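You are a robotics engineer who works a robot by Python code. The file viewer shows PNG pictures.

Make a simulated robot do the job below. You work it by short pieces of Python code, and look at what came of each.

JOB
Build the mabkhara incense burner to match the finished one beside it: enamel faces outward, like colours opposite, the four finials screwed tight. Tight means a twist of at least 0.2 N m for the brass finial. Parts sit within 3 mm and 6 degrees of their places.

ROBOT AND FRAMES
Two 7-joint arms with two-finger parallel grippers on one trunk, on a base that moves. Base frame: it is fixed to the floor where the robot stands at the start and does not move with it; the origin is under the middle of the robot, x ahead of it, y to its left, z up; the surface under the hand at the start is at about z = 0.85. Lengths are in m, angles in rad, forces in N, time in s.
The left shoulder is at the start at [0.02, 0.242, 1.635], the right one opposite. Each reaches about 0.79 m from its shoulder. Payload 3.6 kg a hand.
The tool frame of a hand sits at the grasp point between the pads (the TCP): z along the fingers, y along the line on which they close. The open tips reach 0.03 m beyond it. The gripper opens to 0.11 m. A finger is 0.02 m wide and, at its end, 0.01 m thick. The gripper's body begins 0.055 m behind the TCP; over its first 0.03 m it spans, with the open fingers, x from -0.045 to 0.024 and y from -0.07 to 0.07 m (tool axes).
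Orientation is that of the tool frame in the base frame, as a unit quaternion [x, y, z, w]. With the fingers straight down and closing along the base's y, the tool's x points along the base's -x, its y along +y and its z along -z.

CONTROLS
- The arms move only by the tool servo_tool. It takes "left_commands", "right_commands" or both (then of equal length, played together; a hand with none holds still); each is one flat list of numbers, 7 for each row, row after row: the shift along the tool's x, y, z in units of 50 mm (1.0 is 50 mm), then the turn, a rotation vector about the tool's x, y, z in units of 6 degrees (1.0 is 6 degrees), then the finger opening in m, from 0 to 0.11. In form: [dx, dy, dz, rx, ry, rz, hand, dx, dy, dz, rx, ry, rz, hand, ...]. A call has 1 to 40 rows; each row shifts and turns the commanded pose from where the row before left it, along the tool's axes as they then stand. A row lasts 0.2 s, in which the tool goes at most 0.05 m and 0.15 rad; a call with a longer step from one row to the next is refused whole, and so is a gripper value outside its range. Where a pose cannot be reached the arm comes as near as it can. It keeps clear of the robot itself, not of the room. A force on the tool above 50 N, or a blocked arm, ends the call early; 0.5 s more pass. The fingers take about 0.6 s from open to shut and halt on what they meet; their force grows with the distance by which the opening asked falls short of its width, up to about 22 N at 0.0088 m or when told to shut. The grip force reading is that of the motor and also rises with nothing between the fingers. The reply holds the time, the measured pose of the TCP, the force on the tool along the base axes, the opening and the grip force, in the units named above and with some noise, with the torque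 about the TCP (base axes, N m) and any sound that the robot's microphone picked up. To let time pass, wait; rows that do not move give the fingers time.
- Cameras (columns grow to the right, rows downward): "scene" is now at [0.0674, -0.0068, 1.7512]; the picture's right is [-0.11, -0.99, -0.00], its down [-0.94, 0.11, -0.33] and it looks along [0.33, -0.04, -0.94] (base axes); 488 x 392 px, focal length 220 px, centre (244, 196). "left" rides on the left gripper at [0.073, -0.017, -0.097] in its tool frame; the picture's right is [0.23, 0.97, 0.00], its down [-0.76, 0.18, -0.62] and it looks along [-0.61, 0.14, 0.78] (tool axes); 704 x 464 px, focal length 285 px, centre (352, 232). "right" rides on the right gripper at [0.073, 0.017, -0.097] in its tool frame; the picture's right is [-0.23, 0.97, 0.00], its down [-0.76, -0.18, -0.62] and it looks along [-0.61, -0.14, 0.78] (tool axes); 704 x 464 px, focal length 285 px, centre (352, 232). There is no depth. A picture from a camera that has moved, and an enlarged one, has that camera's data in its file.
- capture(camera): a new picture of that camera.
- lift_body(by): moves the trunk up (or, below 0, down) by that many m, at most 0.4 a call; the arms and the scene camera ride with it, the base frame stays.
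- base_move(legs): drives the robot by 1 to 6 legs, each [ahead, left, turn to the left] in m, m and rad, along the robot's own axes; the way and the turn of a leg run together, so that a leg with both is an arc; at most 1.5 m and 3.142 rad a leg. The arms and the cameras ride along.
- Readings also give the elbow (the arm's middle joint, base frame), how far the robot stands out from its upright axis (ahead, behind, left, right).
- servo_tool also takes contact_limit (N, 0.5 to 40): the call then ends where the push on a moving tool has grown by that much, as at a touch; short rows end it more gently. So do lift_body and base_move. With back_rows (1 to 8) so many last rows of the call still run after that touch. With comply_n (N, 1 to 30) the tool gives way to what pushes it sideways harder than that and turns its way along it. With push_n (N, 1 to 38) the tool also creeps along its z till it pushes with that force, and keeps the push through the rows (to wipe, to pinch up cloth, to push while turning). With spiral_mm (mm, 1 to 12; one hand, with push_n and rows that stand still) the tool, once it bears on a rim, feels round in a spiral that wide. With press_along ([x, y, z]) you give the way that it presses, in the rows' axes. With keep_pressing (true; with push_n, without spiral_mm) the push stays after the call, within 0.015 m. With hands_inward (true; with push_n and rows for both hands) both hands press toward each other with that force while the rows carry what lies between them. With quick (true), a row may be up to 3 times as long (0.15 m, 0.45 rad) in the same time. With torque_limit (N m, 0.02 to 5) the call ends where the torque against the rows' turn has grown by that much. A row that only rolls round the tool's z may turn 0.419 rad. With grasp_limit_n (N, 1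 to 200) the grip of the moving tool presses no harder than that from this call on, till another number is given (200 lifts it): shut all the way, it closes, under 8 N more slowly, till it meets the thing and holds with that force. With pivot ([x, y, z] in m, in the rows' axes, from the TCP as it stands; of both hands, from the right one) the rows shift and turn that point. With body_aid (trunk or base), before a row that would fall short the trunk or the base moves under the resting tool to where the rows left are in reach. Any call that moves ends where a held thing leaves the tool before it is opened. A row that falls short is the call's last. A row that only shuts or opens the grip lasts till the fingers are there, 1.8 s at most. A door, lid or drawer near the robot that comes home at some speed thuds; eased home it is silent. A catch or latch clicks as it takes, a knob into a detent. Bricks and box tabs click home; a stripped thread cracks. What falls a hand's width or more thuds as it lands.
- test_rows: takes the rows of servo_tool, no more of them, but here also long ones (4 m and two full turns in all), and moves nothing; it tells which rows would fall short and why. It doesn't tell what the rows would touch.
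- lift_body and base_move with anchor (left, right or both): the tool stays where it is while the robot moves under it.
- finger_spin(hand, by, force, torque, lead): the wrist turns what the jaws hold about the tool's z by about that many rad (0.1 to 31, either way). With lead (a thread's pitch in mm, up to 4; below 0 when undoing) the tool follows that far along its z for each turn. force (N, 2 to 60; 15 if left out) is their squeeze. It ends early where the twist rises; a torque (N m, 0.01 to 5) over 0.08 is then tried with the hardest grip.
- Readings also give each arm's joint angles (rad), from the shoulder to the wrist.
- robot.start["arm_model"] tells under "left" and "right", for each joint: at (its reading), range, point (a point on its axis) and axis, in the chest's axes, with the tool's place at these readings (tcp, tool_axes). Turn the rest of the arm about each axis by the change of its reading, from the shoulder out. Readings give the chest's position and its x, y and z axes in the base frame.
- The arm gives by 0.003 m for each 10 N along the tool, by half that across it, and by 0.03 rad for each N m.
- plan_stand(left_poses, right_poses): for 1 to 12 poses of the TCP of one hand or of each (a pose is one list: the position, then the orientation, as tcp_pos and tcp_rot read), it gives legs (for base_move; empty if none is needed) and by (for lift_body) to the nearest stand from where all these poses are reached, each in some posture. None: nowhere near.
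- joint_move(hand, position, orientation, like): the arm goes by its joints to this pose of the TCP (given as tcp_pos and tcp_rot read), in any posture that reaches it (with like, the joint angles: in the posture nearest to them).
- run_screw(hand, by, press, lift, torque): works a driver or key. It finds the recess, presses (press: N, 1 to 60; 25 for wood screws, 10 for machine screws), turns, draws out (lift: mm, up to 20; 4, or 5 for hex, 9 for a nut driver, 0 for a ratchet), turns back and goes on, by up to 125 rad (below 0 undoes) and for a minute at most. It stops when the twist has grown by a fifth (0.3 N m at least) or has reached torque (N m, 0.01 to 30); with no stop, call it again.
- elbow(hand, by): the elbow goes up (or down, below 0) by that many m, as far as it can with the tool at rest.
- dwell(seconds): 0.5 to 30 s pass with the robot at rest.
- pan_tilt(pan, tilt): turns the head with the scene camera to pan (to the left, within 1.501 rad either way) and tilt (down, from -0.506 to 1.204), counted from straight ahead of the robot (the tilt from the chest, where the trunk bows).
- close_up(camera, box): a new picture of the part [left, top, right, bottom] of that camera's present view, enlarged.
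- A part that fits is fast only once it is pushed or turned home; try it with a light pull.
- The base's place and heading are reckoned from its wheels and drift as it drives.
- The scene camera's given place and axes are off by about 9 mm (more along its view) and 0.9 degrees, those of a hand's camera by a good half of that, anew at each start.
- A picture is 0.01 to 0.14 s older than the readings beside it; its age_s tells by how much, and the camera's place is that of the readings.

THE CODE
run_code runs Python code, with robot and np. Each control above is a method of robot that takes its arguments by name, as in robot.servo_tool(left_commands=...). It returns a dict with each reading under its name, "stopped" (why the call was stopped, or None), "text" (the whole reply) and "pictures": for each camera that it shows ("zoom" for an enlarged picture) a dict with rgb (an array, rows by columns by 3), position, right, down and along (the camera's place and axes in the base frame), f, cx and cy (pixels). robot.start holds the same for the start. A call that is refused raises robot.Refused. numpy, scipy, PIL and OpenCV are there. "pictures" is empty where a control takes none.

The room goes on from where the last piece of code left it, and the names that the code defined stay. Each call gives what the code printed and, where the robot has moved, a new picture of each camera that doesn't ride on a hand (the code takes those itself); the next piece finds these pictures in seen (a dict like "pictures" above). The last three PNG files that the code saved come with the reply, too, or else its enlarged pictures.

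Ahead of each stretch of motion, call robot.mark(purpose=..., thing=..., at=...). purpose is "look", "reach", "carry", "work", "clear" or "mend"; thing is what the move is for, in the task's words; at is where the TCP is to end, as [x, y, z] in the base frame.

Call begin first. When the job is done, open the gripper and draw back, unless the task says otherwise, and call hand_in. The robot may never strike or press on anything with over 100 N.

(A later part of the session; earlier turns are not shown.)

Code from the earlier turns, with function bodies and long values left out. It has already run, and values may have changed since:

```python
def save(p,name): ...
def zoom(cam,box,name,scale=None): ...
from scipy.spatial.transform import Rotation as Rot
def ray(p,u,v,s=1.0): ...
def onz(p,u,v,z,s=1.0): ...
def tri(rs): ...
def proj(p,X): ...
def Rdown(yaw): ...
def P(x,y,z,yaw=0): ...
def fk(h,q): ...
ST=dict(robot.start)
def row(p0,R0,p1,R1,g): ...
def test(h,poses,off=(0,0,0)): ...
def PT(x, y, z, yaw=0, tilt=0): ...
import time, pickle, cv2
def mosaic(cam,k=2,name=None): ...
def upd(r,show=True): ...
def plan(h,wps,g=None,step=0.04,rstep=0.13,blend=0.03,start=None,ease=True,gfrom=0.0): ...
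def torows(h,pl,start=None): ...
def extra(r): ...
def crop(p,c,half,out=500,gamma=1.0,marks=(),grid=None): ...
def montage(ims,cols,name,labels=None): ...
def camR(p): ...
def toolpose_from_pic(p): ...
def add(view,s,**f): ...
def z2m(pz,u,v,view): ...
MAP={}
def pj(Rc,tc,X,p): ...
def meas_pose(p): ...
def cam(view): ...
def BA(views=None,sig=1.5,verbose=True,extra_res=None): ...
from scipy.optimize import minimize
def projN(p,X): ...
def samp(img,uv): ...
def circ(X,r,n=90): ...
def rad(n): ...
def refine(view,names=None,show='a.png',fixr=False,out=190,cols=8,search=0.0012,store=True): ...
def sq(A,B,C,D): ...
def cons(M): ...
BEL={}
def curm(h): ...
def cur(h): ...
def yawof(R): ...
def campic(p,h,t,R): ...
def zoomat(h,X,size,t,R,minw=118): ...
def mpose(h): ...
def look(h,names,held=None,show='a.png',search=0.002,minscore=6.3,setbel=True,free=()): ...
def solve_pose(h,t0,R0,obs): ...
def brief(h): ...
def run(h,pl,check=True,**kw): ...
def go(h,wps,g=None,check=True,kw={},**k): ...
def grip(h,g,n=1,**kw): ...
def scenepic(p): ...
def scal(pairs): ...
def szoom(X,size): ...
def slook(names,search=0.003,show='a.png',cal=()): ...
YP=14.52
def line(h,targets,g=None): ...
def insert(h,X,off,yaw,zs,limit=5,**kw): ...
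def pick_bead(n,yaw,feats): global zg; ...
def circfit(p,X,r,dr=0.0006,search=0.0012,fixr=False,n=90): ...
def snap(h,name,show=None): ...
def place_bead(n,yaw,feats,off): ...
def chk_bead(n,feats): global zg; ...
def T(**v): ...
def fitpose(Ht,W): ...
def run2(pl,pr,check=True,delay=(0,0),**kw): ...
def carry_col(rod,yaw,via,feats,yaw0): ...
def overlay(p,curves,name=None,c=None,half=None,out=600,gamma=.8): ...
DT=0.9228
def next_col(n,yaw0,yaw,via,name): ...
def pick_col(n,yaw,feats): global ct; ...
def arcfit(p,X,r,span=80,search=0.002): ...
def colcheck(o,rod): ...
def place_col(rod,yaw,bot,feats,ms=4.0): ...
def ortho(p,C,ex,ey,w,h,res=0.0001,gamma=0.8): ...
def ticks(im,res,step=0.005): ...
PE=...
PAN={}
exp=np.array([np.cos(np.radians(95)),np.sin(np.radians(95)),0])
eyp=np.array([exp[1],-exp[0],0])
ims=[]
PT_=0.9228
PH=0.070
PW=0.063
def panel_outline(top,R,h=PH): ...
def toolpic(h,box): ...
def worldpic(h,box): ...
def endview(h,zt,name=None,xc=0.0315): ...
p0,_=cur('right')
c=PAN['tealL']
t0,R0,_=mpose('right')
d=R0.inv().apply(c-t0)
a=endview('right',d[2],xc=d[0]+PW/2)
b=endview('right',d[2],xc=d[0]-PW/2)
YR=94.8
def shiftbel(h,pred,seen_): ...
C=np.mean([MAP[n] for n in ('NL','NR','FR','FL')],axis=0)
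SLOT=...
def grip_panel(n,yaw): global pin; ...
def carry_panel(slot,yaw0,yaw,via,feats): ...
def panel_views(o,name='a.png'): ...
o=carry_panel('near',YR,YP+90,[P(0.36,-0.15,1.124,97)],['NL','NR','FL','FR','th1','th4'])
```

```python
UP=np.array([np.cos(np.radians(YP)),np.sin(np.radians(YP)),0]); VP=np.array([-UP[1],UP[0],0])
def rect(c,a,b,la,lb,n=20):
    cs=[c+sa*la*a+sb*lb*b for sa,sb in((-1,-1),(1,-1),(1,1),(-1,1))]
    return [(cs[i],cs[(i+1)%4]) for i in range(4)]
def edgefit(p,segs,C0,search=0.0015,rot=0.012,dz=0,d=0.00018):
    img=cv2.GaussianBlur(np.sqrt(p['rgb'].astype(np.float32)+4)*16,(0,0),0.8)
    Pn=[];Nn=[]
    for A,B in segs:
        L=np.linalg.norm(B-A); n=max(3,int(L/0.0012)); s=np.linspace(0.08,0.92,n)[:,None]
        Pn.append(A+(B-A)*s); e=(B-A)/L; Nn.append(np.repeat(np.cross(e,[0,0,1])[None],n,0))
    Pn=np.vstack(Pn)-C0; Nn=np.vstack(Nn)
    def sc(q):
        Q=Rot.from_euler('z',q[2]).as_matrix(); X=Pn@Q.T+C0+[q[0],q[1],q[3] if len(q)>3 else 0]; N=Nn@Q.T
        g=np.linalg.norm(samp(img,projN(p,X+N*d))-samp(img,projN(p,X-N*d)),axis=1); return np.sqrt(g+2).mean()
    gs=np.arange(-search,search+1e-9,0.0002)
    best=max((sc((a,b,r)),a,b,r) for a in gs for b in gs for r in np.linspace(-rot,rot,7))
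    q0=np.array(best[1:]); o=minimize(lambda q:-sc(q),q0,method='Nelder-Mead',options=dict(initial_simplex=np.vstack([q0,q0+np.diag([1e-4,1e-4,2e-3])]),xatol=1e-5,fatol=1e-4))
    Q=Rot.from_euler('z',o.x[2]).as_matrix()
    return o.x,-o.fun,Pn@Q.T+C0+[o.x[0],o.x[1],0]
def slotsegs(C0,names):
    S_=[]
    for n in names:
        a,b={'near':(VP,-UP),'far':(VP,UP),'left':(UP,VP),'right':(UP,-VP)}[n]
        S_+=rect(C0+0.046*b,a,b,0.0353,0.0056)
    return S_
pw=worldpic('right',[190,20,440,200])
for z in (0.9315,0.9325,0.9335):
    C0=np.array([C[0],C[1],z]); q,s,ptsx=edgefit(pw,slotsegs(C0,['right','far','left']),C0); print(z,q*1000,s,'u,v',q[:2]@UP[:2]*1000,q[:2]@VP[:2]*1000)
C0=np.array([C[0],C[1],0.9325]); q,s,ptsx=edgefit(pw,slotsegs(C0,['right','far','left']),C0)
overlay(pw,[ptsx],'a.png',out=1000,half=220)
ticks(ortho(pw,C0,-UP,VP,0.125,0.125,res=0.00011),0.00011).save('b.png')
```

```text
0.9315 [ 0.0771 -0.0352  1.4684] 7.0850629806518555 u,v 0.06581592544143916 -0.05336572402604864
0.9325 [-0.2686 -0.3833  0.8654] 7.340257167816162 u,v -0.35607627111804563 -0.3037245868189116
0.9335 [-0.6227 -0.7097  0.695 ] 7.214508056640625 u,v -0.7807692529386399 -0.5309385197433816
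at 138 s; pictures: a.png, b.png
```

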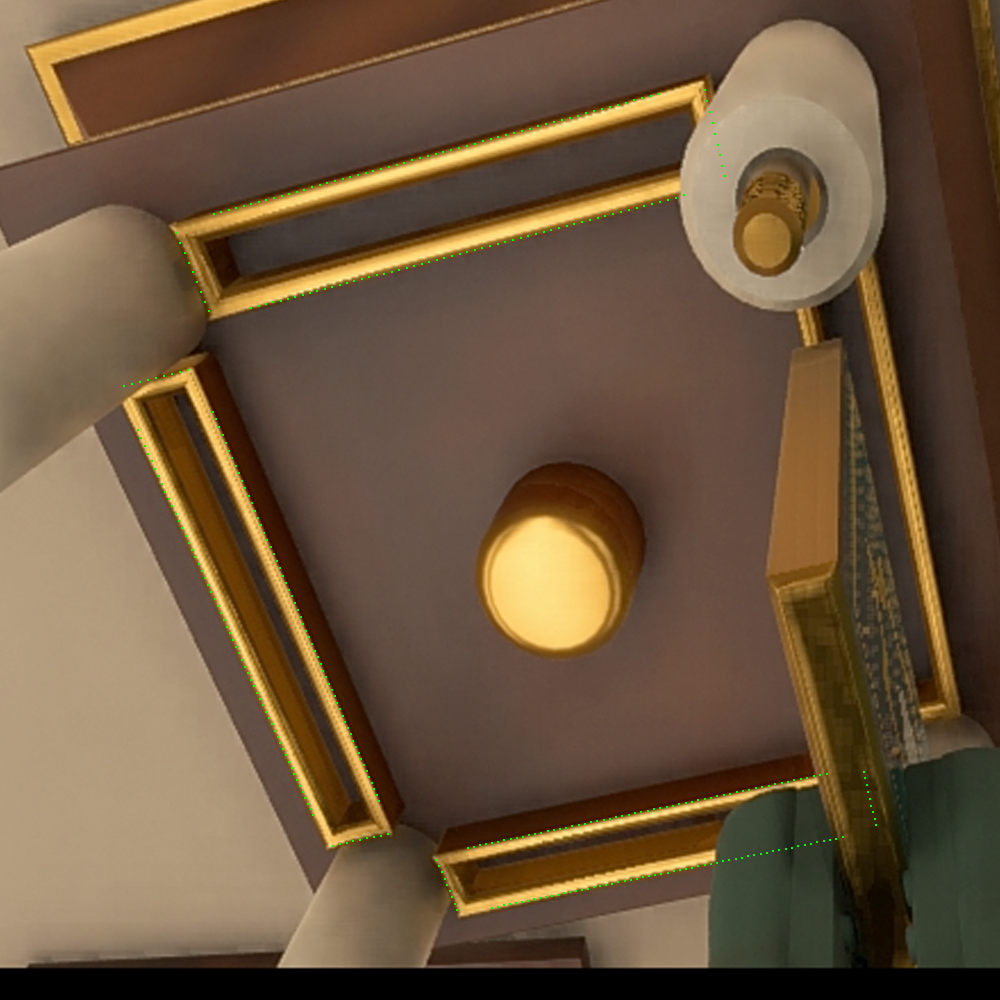

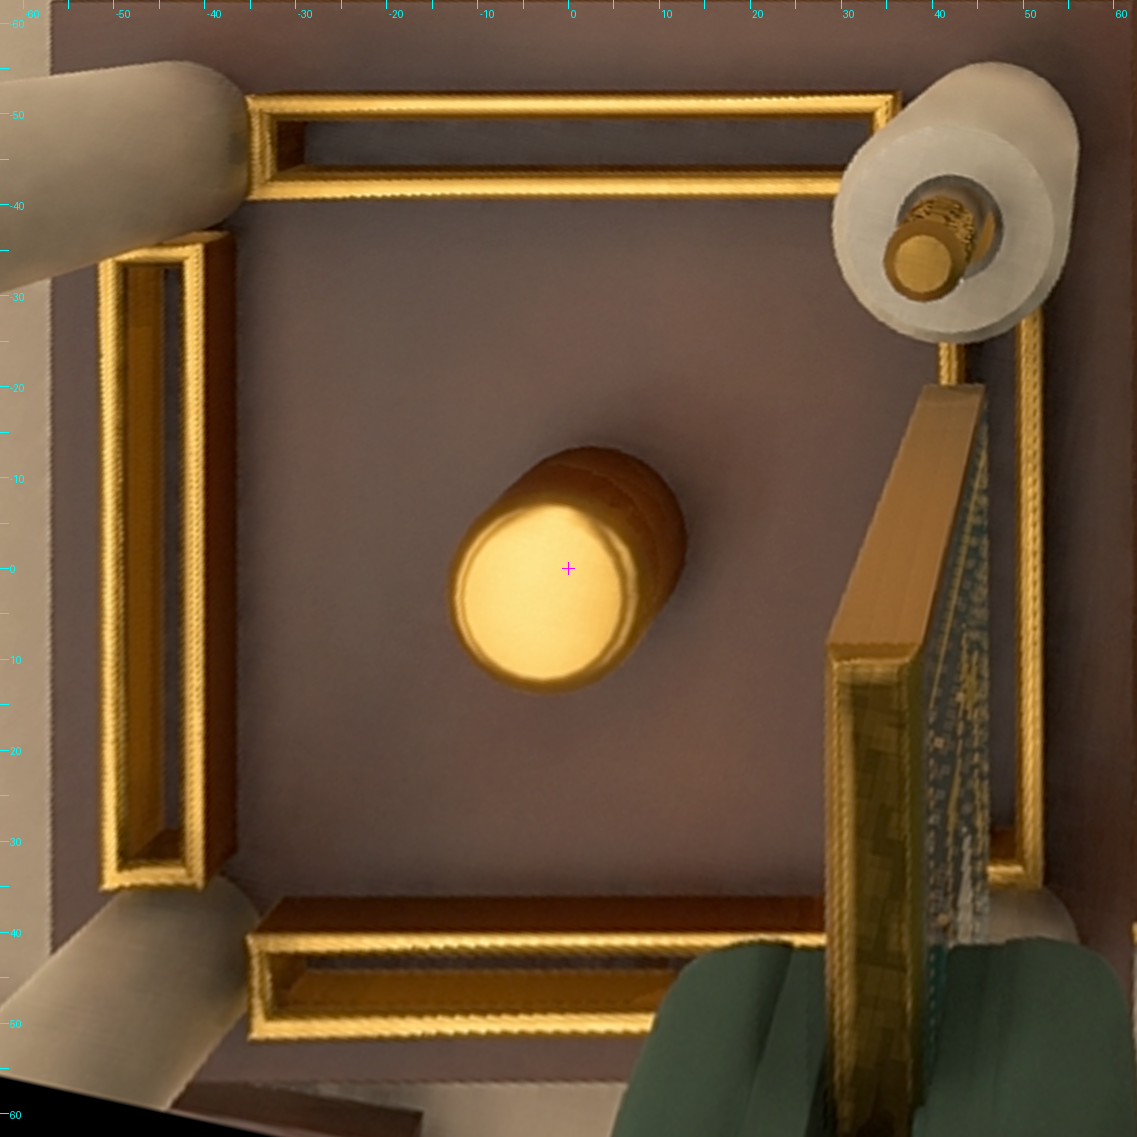

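```python
DOFF=np.array([q[0],q[1],0])
def hover_panel(slot,yaw,xb,feats,yb=0.0):
    X=SLOT[slot]+DOFF; R=Rdown(np.radians(yaw)); bz=pin[2]+PH; T=X-R.apply([xb,yb,0])
    run('right',line('right',[([T[0],T[1],z],R) for z in (1.06,1.04,0.933+bz+0.008,0.933+bz+0.004)]))
    o=look('right',feats,show='b.png',search=0.003,minscore=3.9)
    es=[]
    for sx in (1,-1):
        e=R.inv().apply(o['t']+o['R'].apply([xb+sx*PW/2,yb,bz])-(np.array([X[0],X[1],0.933])+R.apply([sx*PW/2,0,0]))); es.append(e)
        print('bottom corner - slot (along, across, below) mm',e*1000)
    return T,R,bz,np.array(es)
def seat_panel(T,R,bz):
    zf=DT+bz
    run('right',line('right',[([T[0],T[1],z],R) for z in np.arange(0.933+bz+0.002,zf-0.0025,-0.002)]),contact_limit=6)
    dz=ST['right_tcp_pos'][2]-zf; print('above seat mm',dz*1000); return dz
T_,R_,bz,es=hover_panel('near',YP+90,0.0004,['NR','FL','FR','th1','th4'])
save(worldpic('right',[270,40,450,160]),'a.png')
```

```text
right t 138.7 p [ 0.2149 -0.0234  1.0215] yaw 104.38 tilt [-2.3  6.8] F [-0.1, 0.2, -0.5] T [-0.02, 0.04, -0.03] w 0.0046 gf 21.8 
   q [1.019, 0.305, -1.391, 2.101, 1.895, -2.299, 0.695] elb [0.2181, -0.3079, 1.1533] chest [-0.0554, -0.0006, 1.3222] stopped None
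  >> right joints allow a turn about the tool's z of: [2.443, -3.84]
   meas-target mm [ 0.2 -0.6  0.6] rows 4
loc [ 0.2153 -0.0227  1.0199] yaw 104.55 tilt [-4.0473  6.4312] | vs meas mm [ 0.6587  0.8322 -0.6597] mrad [-0.649   1.3127  3.8725]
    vs belief mm [ 0.5974  0.0876 -1.0799] mrad [6.4323 4.0457 0.5155]
    res px {'NR': [-0.2, -0.1], 'FR': [0.1, 0.1], 'th1': [0.6, 0.4], 'th4': [-0.5, -0.6]}
bottom corner - slot (along, across, below) mm [-0.5437 -0.4229 -2.6916]
bottom corner - slot (along, across, below) mm [-0.542  -0.391  -3.1478]
at 139 s; pictures: scene, b.png, a.png
```

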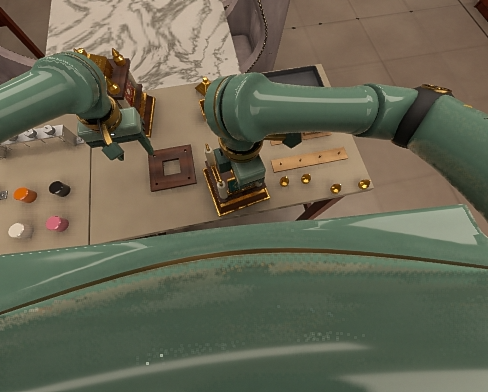

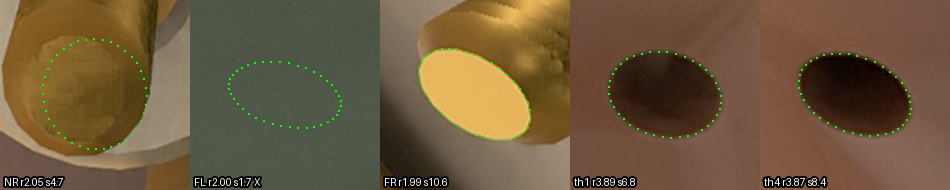

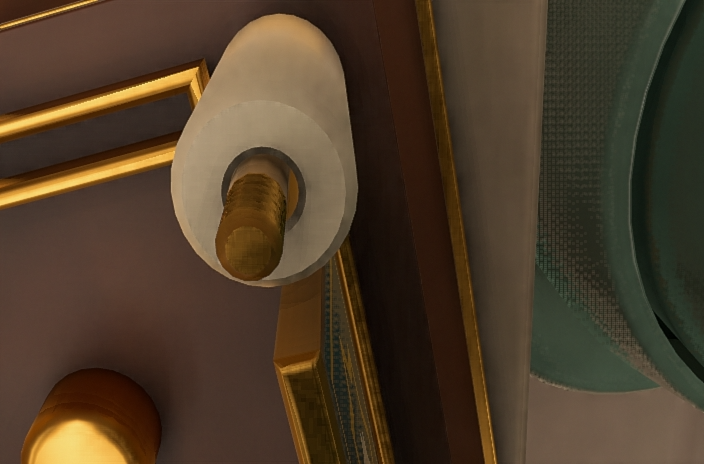

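```python
def slotcheck(slot,yaw,xb,feats,names,yb=0.0,box=(130,0,540,270)):
    o=look('right',feats,show=None,search=0.003,minscore=6.0)
    pw=worldpic('right',list(box)); C0=np.array([C[0],C[1],0.9325])+DOFF
    q,s,ptsx=edgefit(pw,slotsegs(C0,names),C0,search=0.002); print('deck seen off by mm, mrad',q*1000,'s %.1f'%s)
    overlay(pw,[ptsx],'a.png',out=900,half=260)
    Q=Rot.from_euler('z',q[2]); t,R=cur('right')
    BEL['right']=(Q.inv().apply(t-C0-[q[0],q[1],0])+C0,Q.inv()*R); t,Rb=BEL['right']
    X=SLOT[slot]+DOFF; R=Rdown(np.radians(yaw)); bz=pin[2]+PH; es=[]
    for sx in (1,-1):
        e=R.inv().apply(t+Rb.apply([xb+sx*PW/2,yb,bz])-(np.array([X[0],X[1],0.933])+R.apply([sx*PW/2,0,0]))); es.append(e)
        print('bottom corner - slot (along, across, below) mm',e*1000)
    return np.array(es)
es=slotcheck('near',YP+90,0.0004,['FR','th1','th4'],['right','far','left'])
```

```text
loc [ 0.2146 -0.0229  1.0207] yaw 104.39 tilt [-3.6872  5.5778] | vs meas mm [-0.1289  0.6808  0.1745] mrad [-1.5119  0.9715  1.1471]
    vs belief mm [-0.7876 -0.1514  0.8342] mrad [-0.864  -0.3438 -2.7247]
    res px {'FR': [-0.0, 0.1], 'th1': [0.0, 0.1], 'th4': [0.0, -0.3]}
deck seen off by mm, mrad [ 0.0619 -0.1411  3.991 ] s 6.6
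bottom corner - slot (along, across, below) mm [-0.8555  0.6003 -3.5546]
bottom corner - slot (along, across, below) mm [-0.853   0.2093 -3.9527]
at 139 s; pictures: a.png
```

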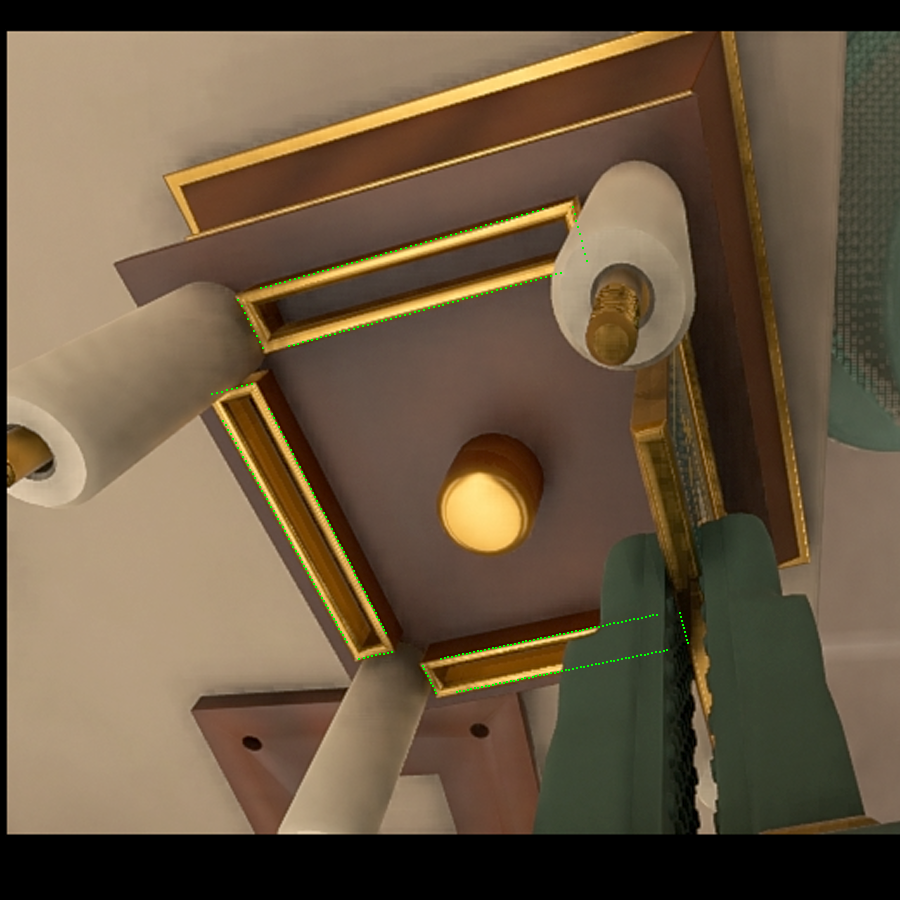

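```python
dz=seat_panel(T_,R_,bz)
save(worldpic('right',[200,20,520,230]),'a.png')
```

```text
right t 140.5 p [ 0.2133 -0.0217  1.0071] yaw 104.79 tilt [ 0.7 -5.6] F [-1.1, 0.4, 4.1] T [-0.13, 0.06, -0.02] w 0.0046 gf 22.4 
   q [0.986, 0.298, -1.405, 2.077, 1.841, -2.292, 0.663] elb [0.2123, -0.3048, 1.1412] chest [-0.0556, -0.0005, 1.3223] stopped None
  >> right joints allow a turn about the tool's z of: [2.443, -3.84]
   meas-target mm [-1.4  1.1  2.2] rows 8
above seat mm 0.35054910306486775
at 141 s; pictures: scene, a.png
```

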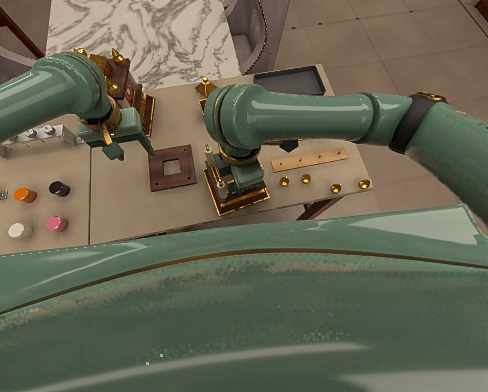

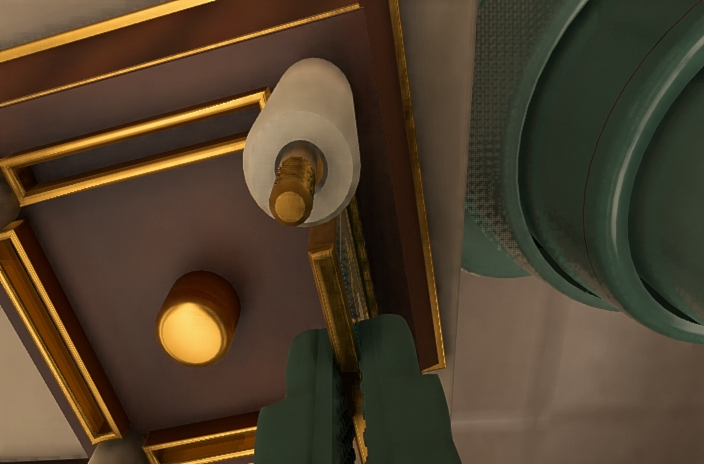

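```python
def next_panel(n,yaw0,yaw,via,name):
    global dpred
    p0,_=cur('right'); c=PAN[n]
    robot.mark(purpose='clear',thing='enamel panel',at=[p0[0],p0[1],1.065])
    grip('right',0.026)
    robot.mark(purpose='reach',thing=name,at=[c[0],c[1],0.935])
    go('right',[P(p0[0],p0[1],1.075,yaw0)]+via+[P(c[0],c[1],1.0,yaw),P(c[0],c[1],0.968,yaw)],step=0.04,blend=0.02)
    t0,R0,_=mpose('right'); BEL['right']=(t0,R0)
    dpred=R0.inv().apply(c-t0); print('panel top in tool',dpred*1000)
    a=endview('right',dpred[2],xc=dpred[0]+PW/2); b=endview('right',dpred[2],xc=dpred[0]-PW/2)
    montage([a,b],2,'b.png')
next_panel('redL',YP+90,YR,[P(0.36,-0.12,1.07,98)],'first red panel')
zs=zoom('scene',[195,130,285,220],'a.png',2.5)
```

```text
right t 141.5 p [ 0.2158 -0.0227  1.0068] yaw 104.70 tilt [-0.9 -4.4] F [0.1, -0.3, -0.1] T [-0.02, 0.0, 0.01] w 0.0262 gf 0.1 
   q [0.986, 0.298, -1.403, 2.073, 1.843, -2.29, 0.658] elb [0.2123, -0.3048, 1.1412] chest [-0.0554, -0.0005, 1.3222] stopped None
  >> left_mean force: [0.05, -0.05, -0.15]
  >> right_mean force: [0.09, 0.16, -0.3]
  >> right joints allow a turn about the tool's z of: [2.443, -3.84]
   meas-target mm [1.1 0.1 1.9] rows 1
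right t 144.5 p [ 0.4513 -0.1747  0.9679] yaw 95.43 tilt [-4.2 -1.6] F [0.2, 0.4, 0.3] T [-0.01, 0.01, 0.0] w 0.0262 gf 0.1 
   q [0.941, 0.365, -0.908, 1.272, 1.562, -2.08, -0.311] elb [0.209, -0.3304, 1.1466] chest [-0.0554, -0.0006, 1.3224] stopped None
  >> right joints allow a turn about the tool's z of: [3.316, -2.618]
   meas-target mm [ 2.7  1.7 -0.1] rows 12
panel top in tool [ 0.6591  2.5993 45.3486]
at 144 s; pictures: scene, b.png, a.png
```

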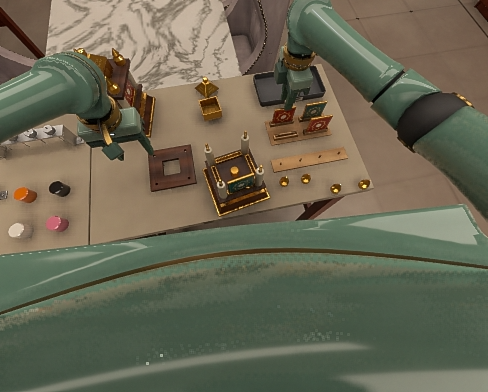

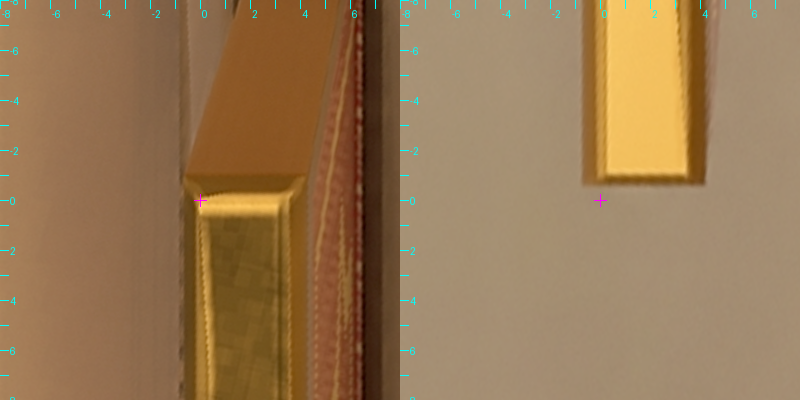

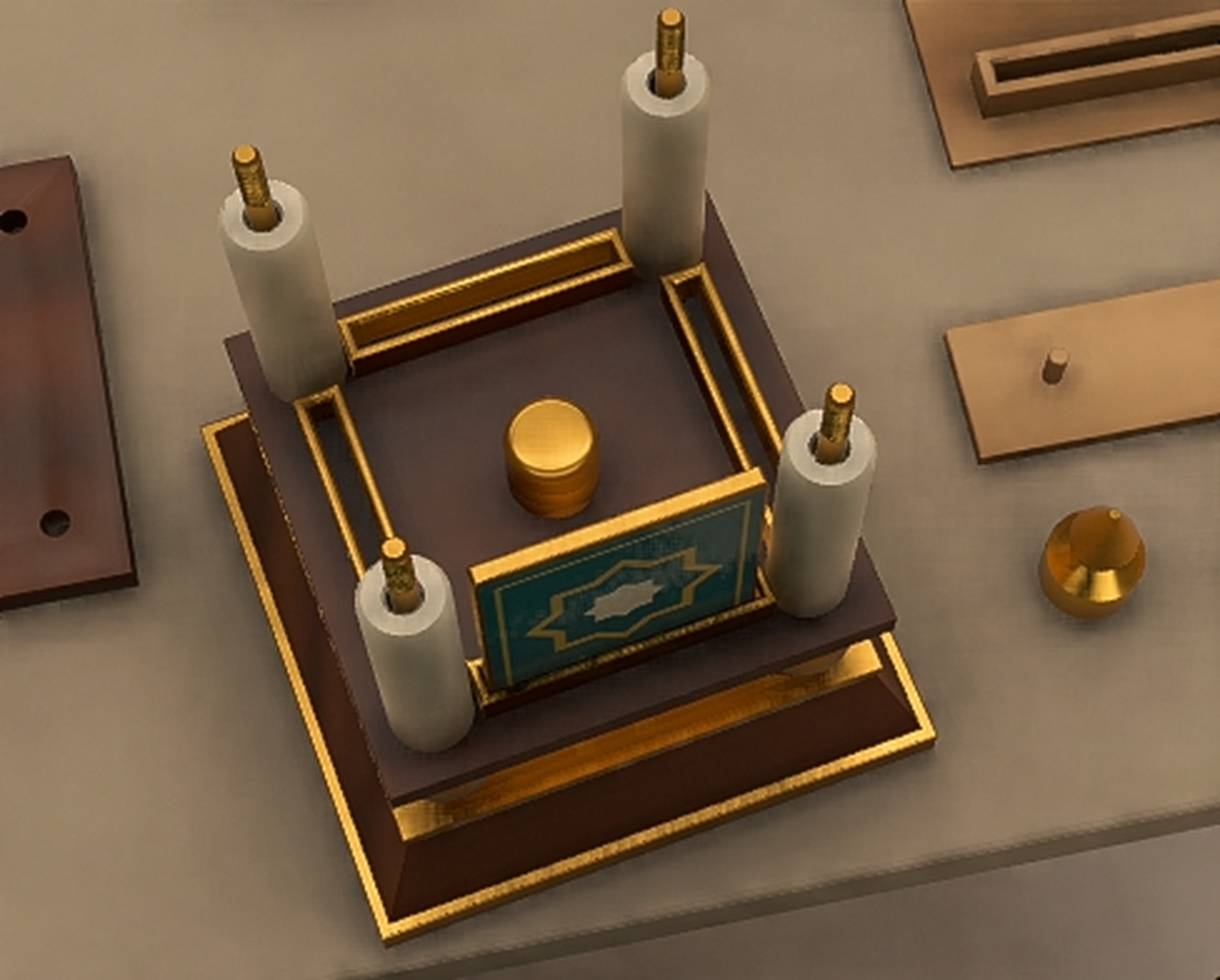

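```python
shiftbel('right',dpred,[0.0014,0.00175,dpred[2]]); YR=95.2
grip_panel('redL',YR)
o=carry_panel('left',YR,YP,[P(0.39,-0.12,1.124,75)],['NL','NR','FL','FR','th1','th4','th2'])
panel_views(o)
snap('right','R11','c.png')
```

```text
right t 145.3 p [ 0.4488 -0.1767  0.9359] yaw 94.94 tilt [ 2.9 -2.7] F [0.4, -0.4, 0.2] T [0.04, 0.0, -0.01] w 0.0262 gf 0.1 
   q [0.894, 0.349, -0.915, 1.22, 1.457, -1.965, -0.391] elb [0.201, -0.3249, 1.135] chest [-0.0553, -0.0005, 1.3223] stopped None
  >> right joints allow a turn about the tool's z of: [3.84, -2.618]
   meas-target mm [ 0.2 -0.3  0.9] rows 3
right t 145.9 p [ 0.4492 -0.1768  0.9355] yaw 94.94 tilt [ 2.9 -2.7] F [0.2, 0.3, -0.2] T [0.0, -0.01, -0.01] w 0.0042 gf 22.1 
   q [0.894, 0.347, -0.915, 1.216, 1.456, -1.963, -0.394] elb [0.201, -0.3249, 1.135] chest [-0.0553, -0.0006, 1.3223] stopped None
  >> left_mean force: [-0.1, -0.03, 0.12]
  >> right_mean force: [-0.19, 0.06, 0.07]
  >> right joints allow a turn about the tool's z of: [3.84, -2.618]
   meas-target mm [ 0.6 -0.4  0.5] rows 1
panel top in tool [-0.9977  0.475  12.0106] tilt [-0.0032  0.0038  1.    ]
right t 149.6 p [0.2479 0.0341 1.0766] yaw 14.59 tilt [-0.3  2. ] F [0.1, 0.3, -0.7] T [0.02, 0.01, -0.04] w 0.0042 gf 22.1 
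   q [1.442, 0.134, -1.571, 1.89, 2.03, -1.955, 2.135] elb [0.2708, -0.2545, 1.2641] chest [-0.055, 0.0004, 1.3208] stopped None
  >> right joints allow a turn about the tool's z of: [1.92, -5.585]
   meas-target mm [-0.2  0.8  1.6] rows 16
loc [0.2486 0.0348 1.0768] yaw 14.65 tilt [-1.8573  1.357 ] | vs meas mm [0.2749 0.0179 0.0415] mrad [-0.8921  0.6114  0.3239]
    vs belief mm [0.513  1.5006 1.8106] mrad [1.3591 1.8557 2.3201]
    res px {'NL': [0.1, 0.0], 'NR': [-0.1, 0.0], 'FR': [0.0, -0.0], 'th1': [0.0, 0.0], 'th4': [-0.1, -0.1], 'th2': [0.0, -0.1]}
at 150 s; pictures: scene, b.png, a.png, c.png
```

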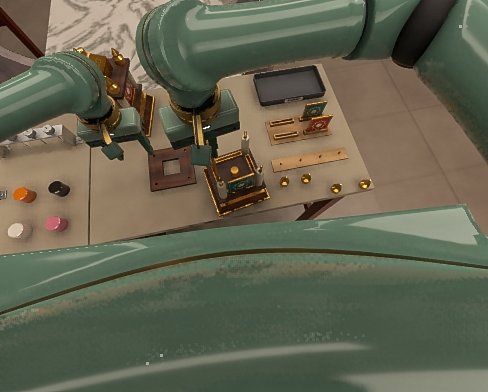

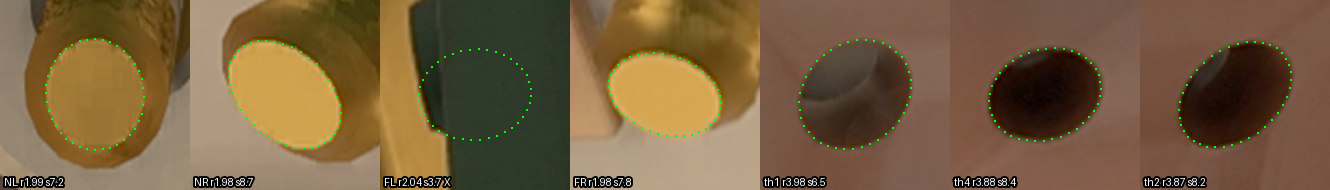

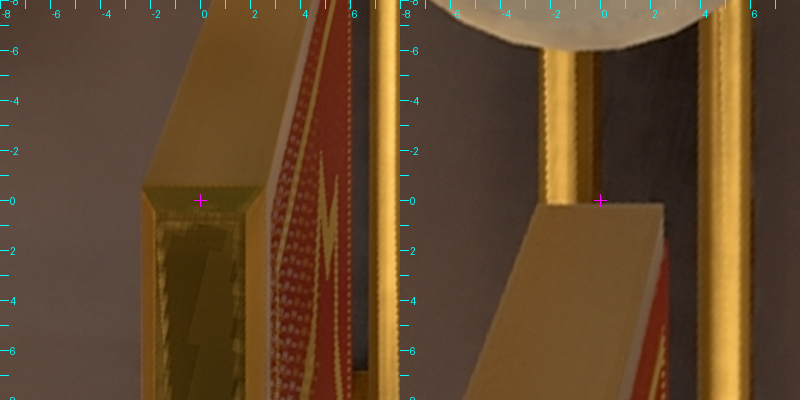

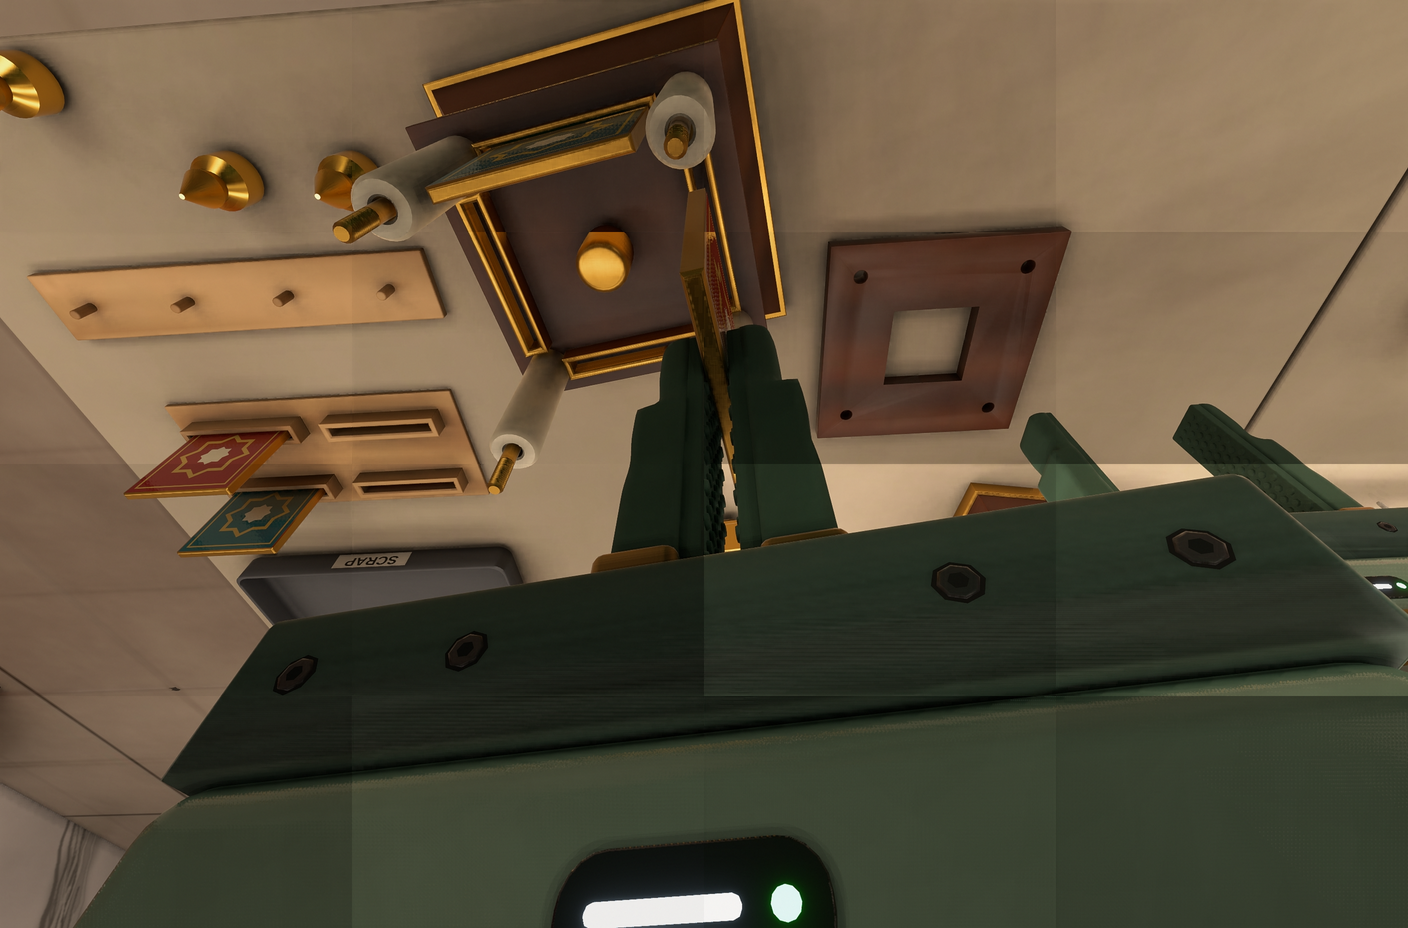

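```python
def hover_panel(slot,yaw,xb,yb=0.0):
    X=SLOT[slot]+DOFF; R=Rdown(np.radians(yaw)); bz=pin[2]+PH; T=X-R.apply([xb,yb,0])
    run('right',line('right',[([T[0],T[1],z],R) for z in (1.06,1.04,0.933+bz+0.008,0.933+bz+0.004)]))
    return T,R,bz
T_,R_,bz=hover_panel('left',YP,0.0)
es=slotcheck('left',YP,0.0,['NL','NR','th1','th4','th2'],['right','far'])
if np.abs(es[:,:2]).max()<0.0013:
    dz=seat_panel(T_,R_,bz)
    save(worldpic('right',[200,20,520,230]),'c.png')
```

```text
right t 150.8 p [0.2472 0.031  1.0169] yaw 14.14 tilt [ 6.2 -1.2] F [-0.5, -0.2, -1.4] T [0.0, 0.0, 0.0] w 0.0042 gf 22.2 
   q [1.312, 0.143, -1.634, 1.852, 1.845, -1.892, 2.08] elb [0.2621, -0.257, 1.227] chest [-0.055, 0.0005, 1.3209] stopped None
  >> right joints allow a turn about the tool's z of: [1.047, -5.411]
   meas-target mm [-0.6 -1.9 -2.1] rows 4
loc [0.2472 0.0325 1.0184] yaw 14.21 tilt [ 5.1417 -0.6272] | vs meas mm [-0.002   1.9669  1.2083] mrad [ 0.3449 -0.0063  0.7535]
    vs belief mm [-0.6324 -0.3425 -0.65  ] mrad [-0.6131 -5.1435 -5.4792]
    res px {'NL': [0.1, -0.0], 'NR': [-0.1, 0.1], 'th1': [0.0, -0.0], 'th4': [-0.1, 0.1], 'th2': [0.1, -0.0]}
deck seen off by mm, mrad [ 0.0925  0.1343 -0.2185] s 5.6
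bottom corner - slot (along, across, below) mm [ 0.4352 -0.2698 -3.199 ]
bottom corner - slot (along, across, below) mm [ 0.4368 -0.601  -3.5033]
right t 152.7 p [0.2474 0.0322 1.0049] yaw 14.70 tilt [-4.  -0.5] F [-0.9, -1.3, 3.5] T [-0.1, -0.05, -0.01] w 0.0042 gf 22.1 
   q [1.26, 0.141, -1.625, 1.824, 1.81, -1.897, 2.046] elb [0.2545, -0.2571, 1.2083] chest [-0.0557, -0.0004, 1.3216] stopped None
  >> right joints allow a turn about the tool's z of: [1.047, -5.236]
   meas-target mm [-0.4 -0.7  1.9] rows 8
above seat mm 0.08942851713444888
at 153 s; pictures: scene, a.png, c.png
```

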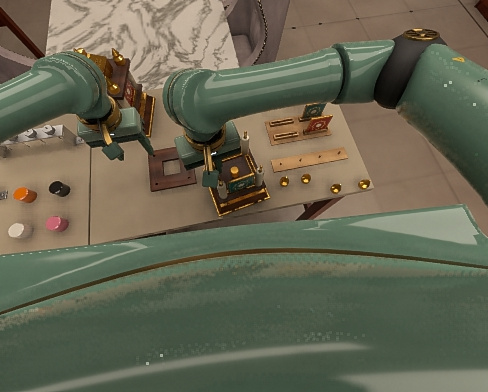

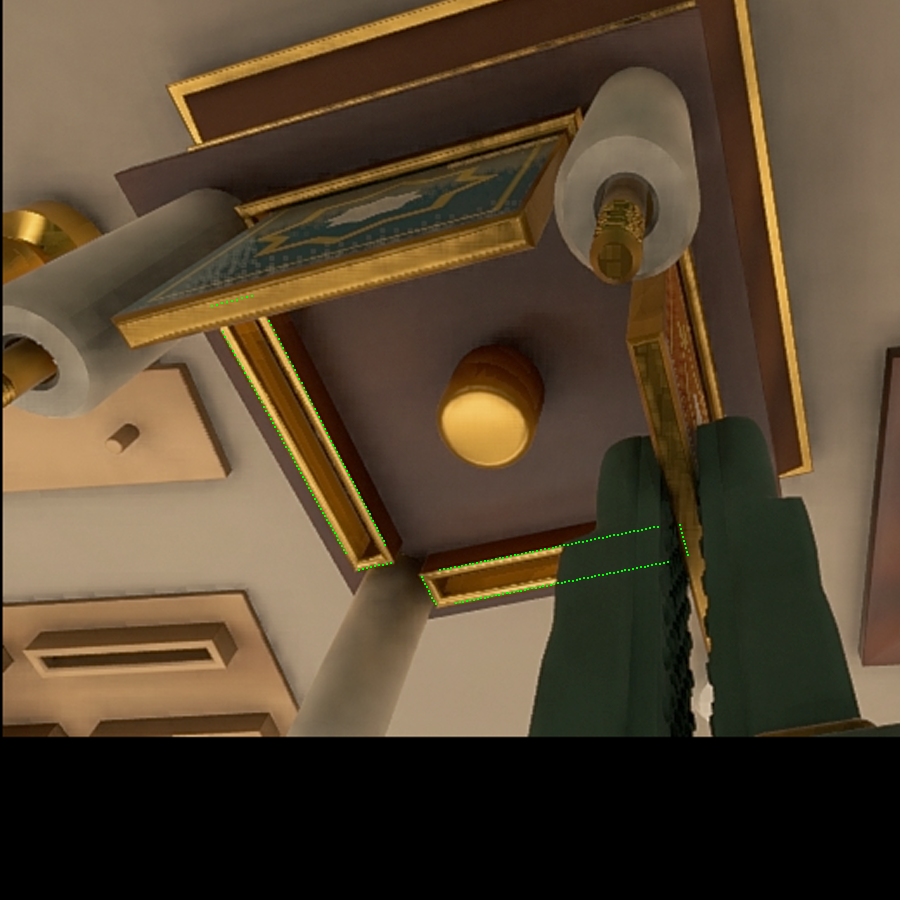

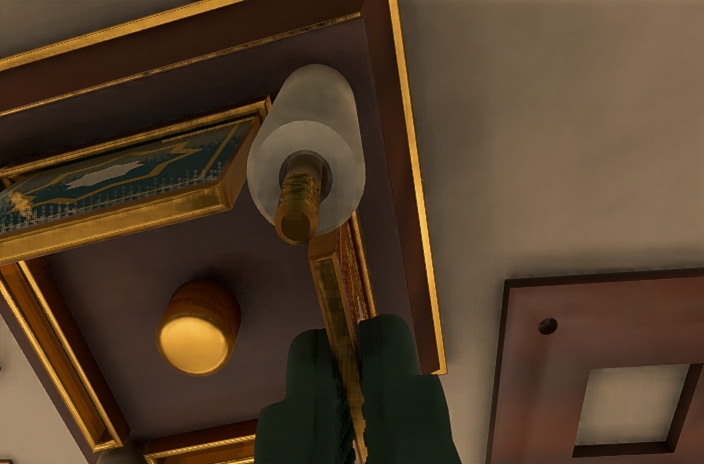

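```python
next_panel('tealR',YP,YR-180,[P(0.36,-0.14,1.07,-30)],'second teal panel')
zs=zoom('scene',[195,130,285,220],'a.png',2.5)
```

```text
right t 153.7 p [0.2473 0.0326 1.0047] yaw 14.70 tilt [-5.9 -0.8] F [1.2, -0.6, -0.5] T [0.01, 0.0, 0.05] w 0.0262 gf 0.0 
   q [1.262, 0.14, -1.625, 1.822, 1.81, -1.897, 2.047] elb [0.2561, -0.2554, 1.2059] chest [-0.0555, -0.0002, 1.3215] stopped None
  >> left_mean force: [0.09, -0.14, 0.04]
  >> right_mean force: [-0.17, -0.04, 0.02]
  >> right joints allow a turn about the tool's z of: [1.047, -5.236]
   meas-target mm [-0.5 -0.3  1.7] rows 1
right t 157.6 p [ 0.456  -0.2699  0.967 ] yaw -84.89 tilt [-7.3  3.9] F [0.0, -0.6, 0.0] T [-0.02, -0.01, 0.0] w 0.0262 gf 0.0 
   q [1.299, 0.656, -1.557, 1.253, 1.852, -1.573, 2.562] elb [0.2147, -0.4105, 1.2355] chest [-0.0559, 0.0002, 1.3213] stopped None
  >> right joints allow a turn about the tool's z of: [0.349, -5.585]
   meas-target mm [-1.2  1.3 -1. ] rows 17
panel top in tool [-1.3797  0.6398 43.85  ]
at 158 s; pictures: scene, b.png, a.png
```

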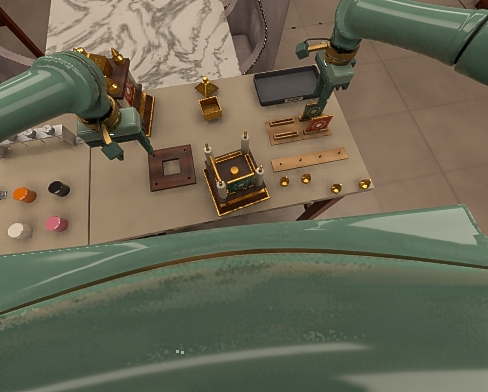

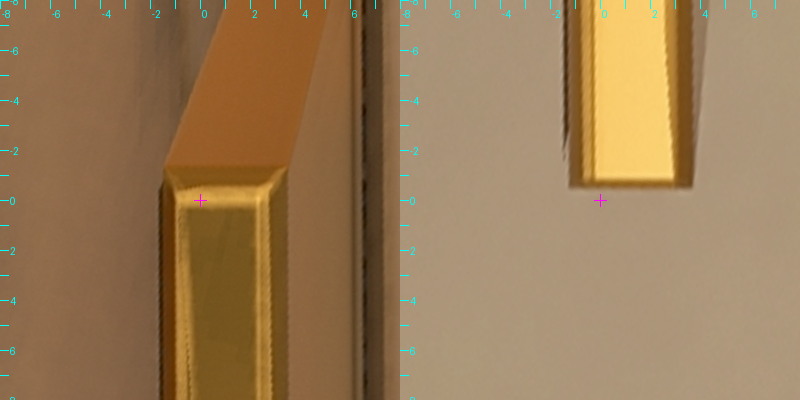

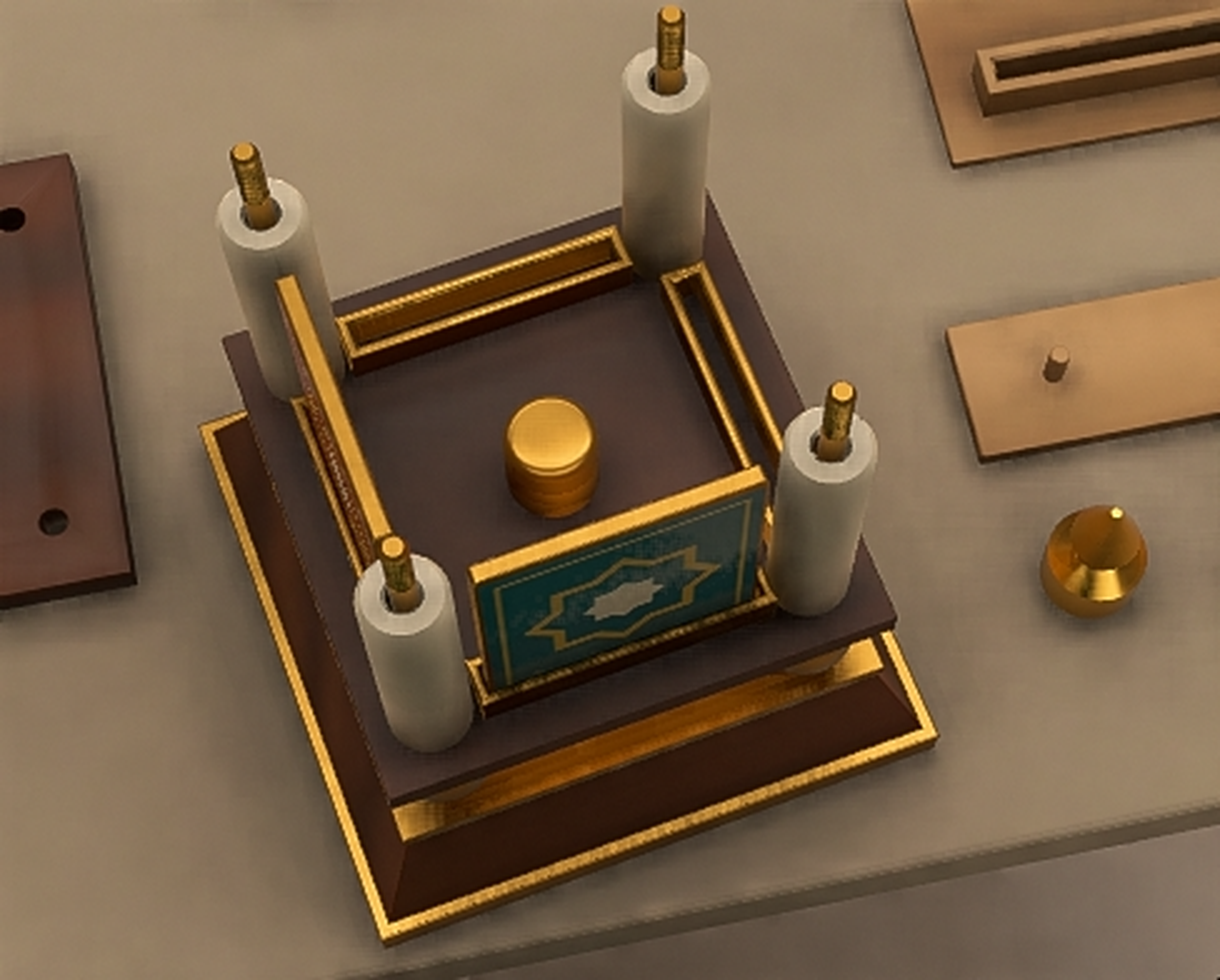

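```python
shiftbel('right',dpred,[-0.0005,0.0011,dpred[2]])
grip_panel('tealR',YR-180)
X=SLOT['far']; p0,_=cur('right')
robot.mark(purpose='carry',thing='second teal panel into the far slot',at=[X[0],X[1],1.005])
go('right',[P(p0[0],p0[1],1.02,YR-180),P(0.41,-0.19,1.124,5),P(X[0],X[1],1.124,YP+90),P(X[0],X[1],1.075,YP+90)],step=0.04,rstep=0.143,blend=0.02)
o=look('right',['NL','NR','FR','th1','th4','th3'],show='b.png',search=0.003,minscore=6)
panel_views(o)
snap('right','R12','c.png')
```

```text
right t 158.3 p [ 0.4567 -0.2708  0.9348] yaw -84.81 tilt [-0.1  2.8] F [0.3, 0.5, -0.8] T [0.0, 0.0, 0.01] w 0.0262 gf 0.2 
   q [1.239, 0.623, -1.553, 1.183, 1.791, -1.496, 2.505] elb [0.2134, -0.3982, 1.2179] chest [-0.0557, 0.0002, 1.3213] stopped None
  >> right joints allow a turn about the tool's z of: [0.524, -5.411]
   meas-target mm [-0.5  0.4 -0.2] rows 2
right t 158.9 p [ 0.4564 -0.2707  0.9353] yaw -84.89 tilt [-1.2 -4.3] F [0.3, 0.7, 0.1] T [0.0, -0.02, 0.0] w 0.0044 gf 21.6 
   q [1.243, 0.621, -1.557, 1.189, 1.787, -1.503, 2.519] elb [0.2138, -0.3985, 1.2184] chest [-0.0558, 0.0002, 1.3213] stopped None
  >> left_mean force: [-0.05, -0.13, -0.12]
  >> right_mean force: [0.08, 0.09, 0.07]
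  >> right joints allow a turn about the tool's z of: [0.524, -5.411]
   meas-target mm [-0.8  0.5  0.3] rows 1
panel top in tool [-0.3714  0.4387 12.4553] tilt [0.0047 0.0014 1.    ]
right t 164.9 p [ 0.3019 -0.0003  1.0755] yaw 104.86 tilt [6.5 5.1] F [-0.3, -0.4, -1.4] T [-0.01, -0.03, 0.0] w 0.0044 gf 22.4 
   q [1.21, 0.215, -1.295, 1.808, 2.042, -2.3, 0.499] elb [0.2485, -0.2775, 1.204] chest [-0.0555, 0.0002, 1.3212] stopped None
  >> right joints allow a turn about the tool's z of: [2.793, -3.665]
   meas-target mm [-2.3 -0.6  0.5] rows 28
loc [ 0.3035 -0.0017  1.0754] yaw 104.85 tilt [7.9826 6.489 ] | vs meas mm [ 0.832  -0.5692  0.4797] mrad [ 1.835  -1.2033 -0.6268]
    vs belief mm [-0.7612 -1.9175  0.3803] mrad [ 6.4663 -8.0012  5.7033]
    res px {'FR': [-0.0, -0.1], 'th4': [-0.1, 0.1], 'th3': [-0.0, 0.2]}
at 165 s; pictures: scene, b.png, a.png, c.png
```

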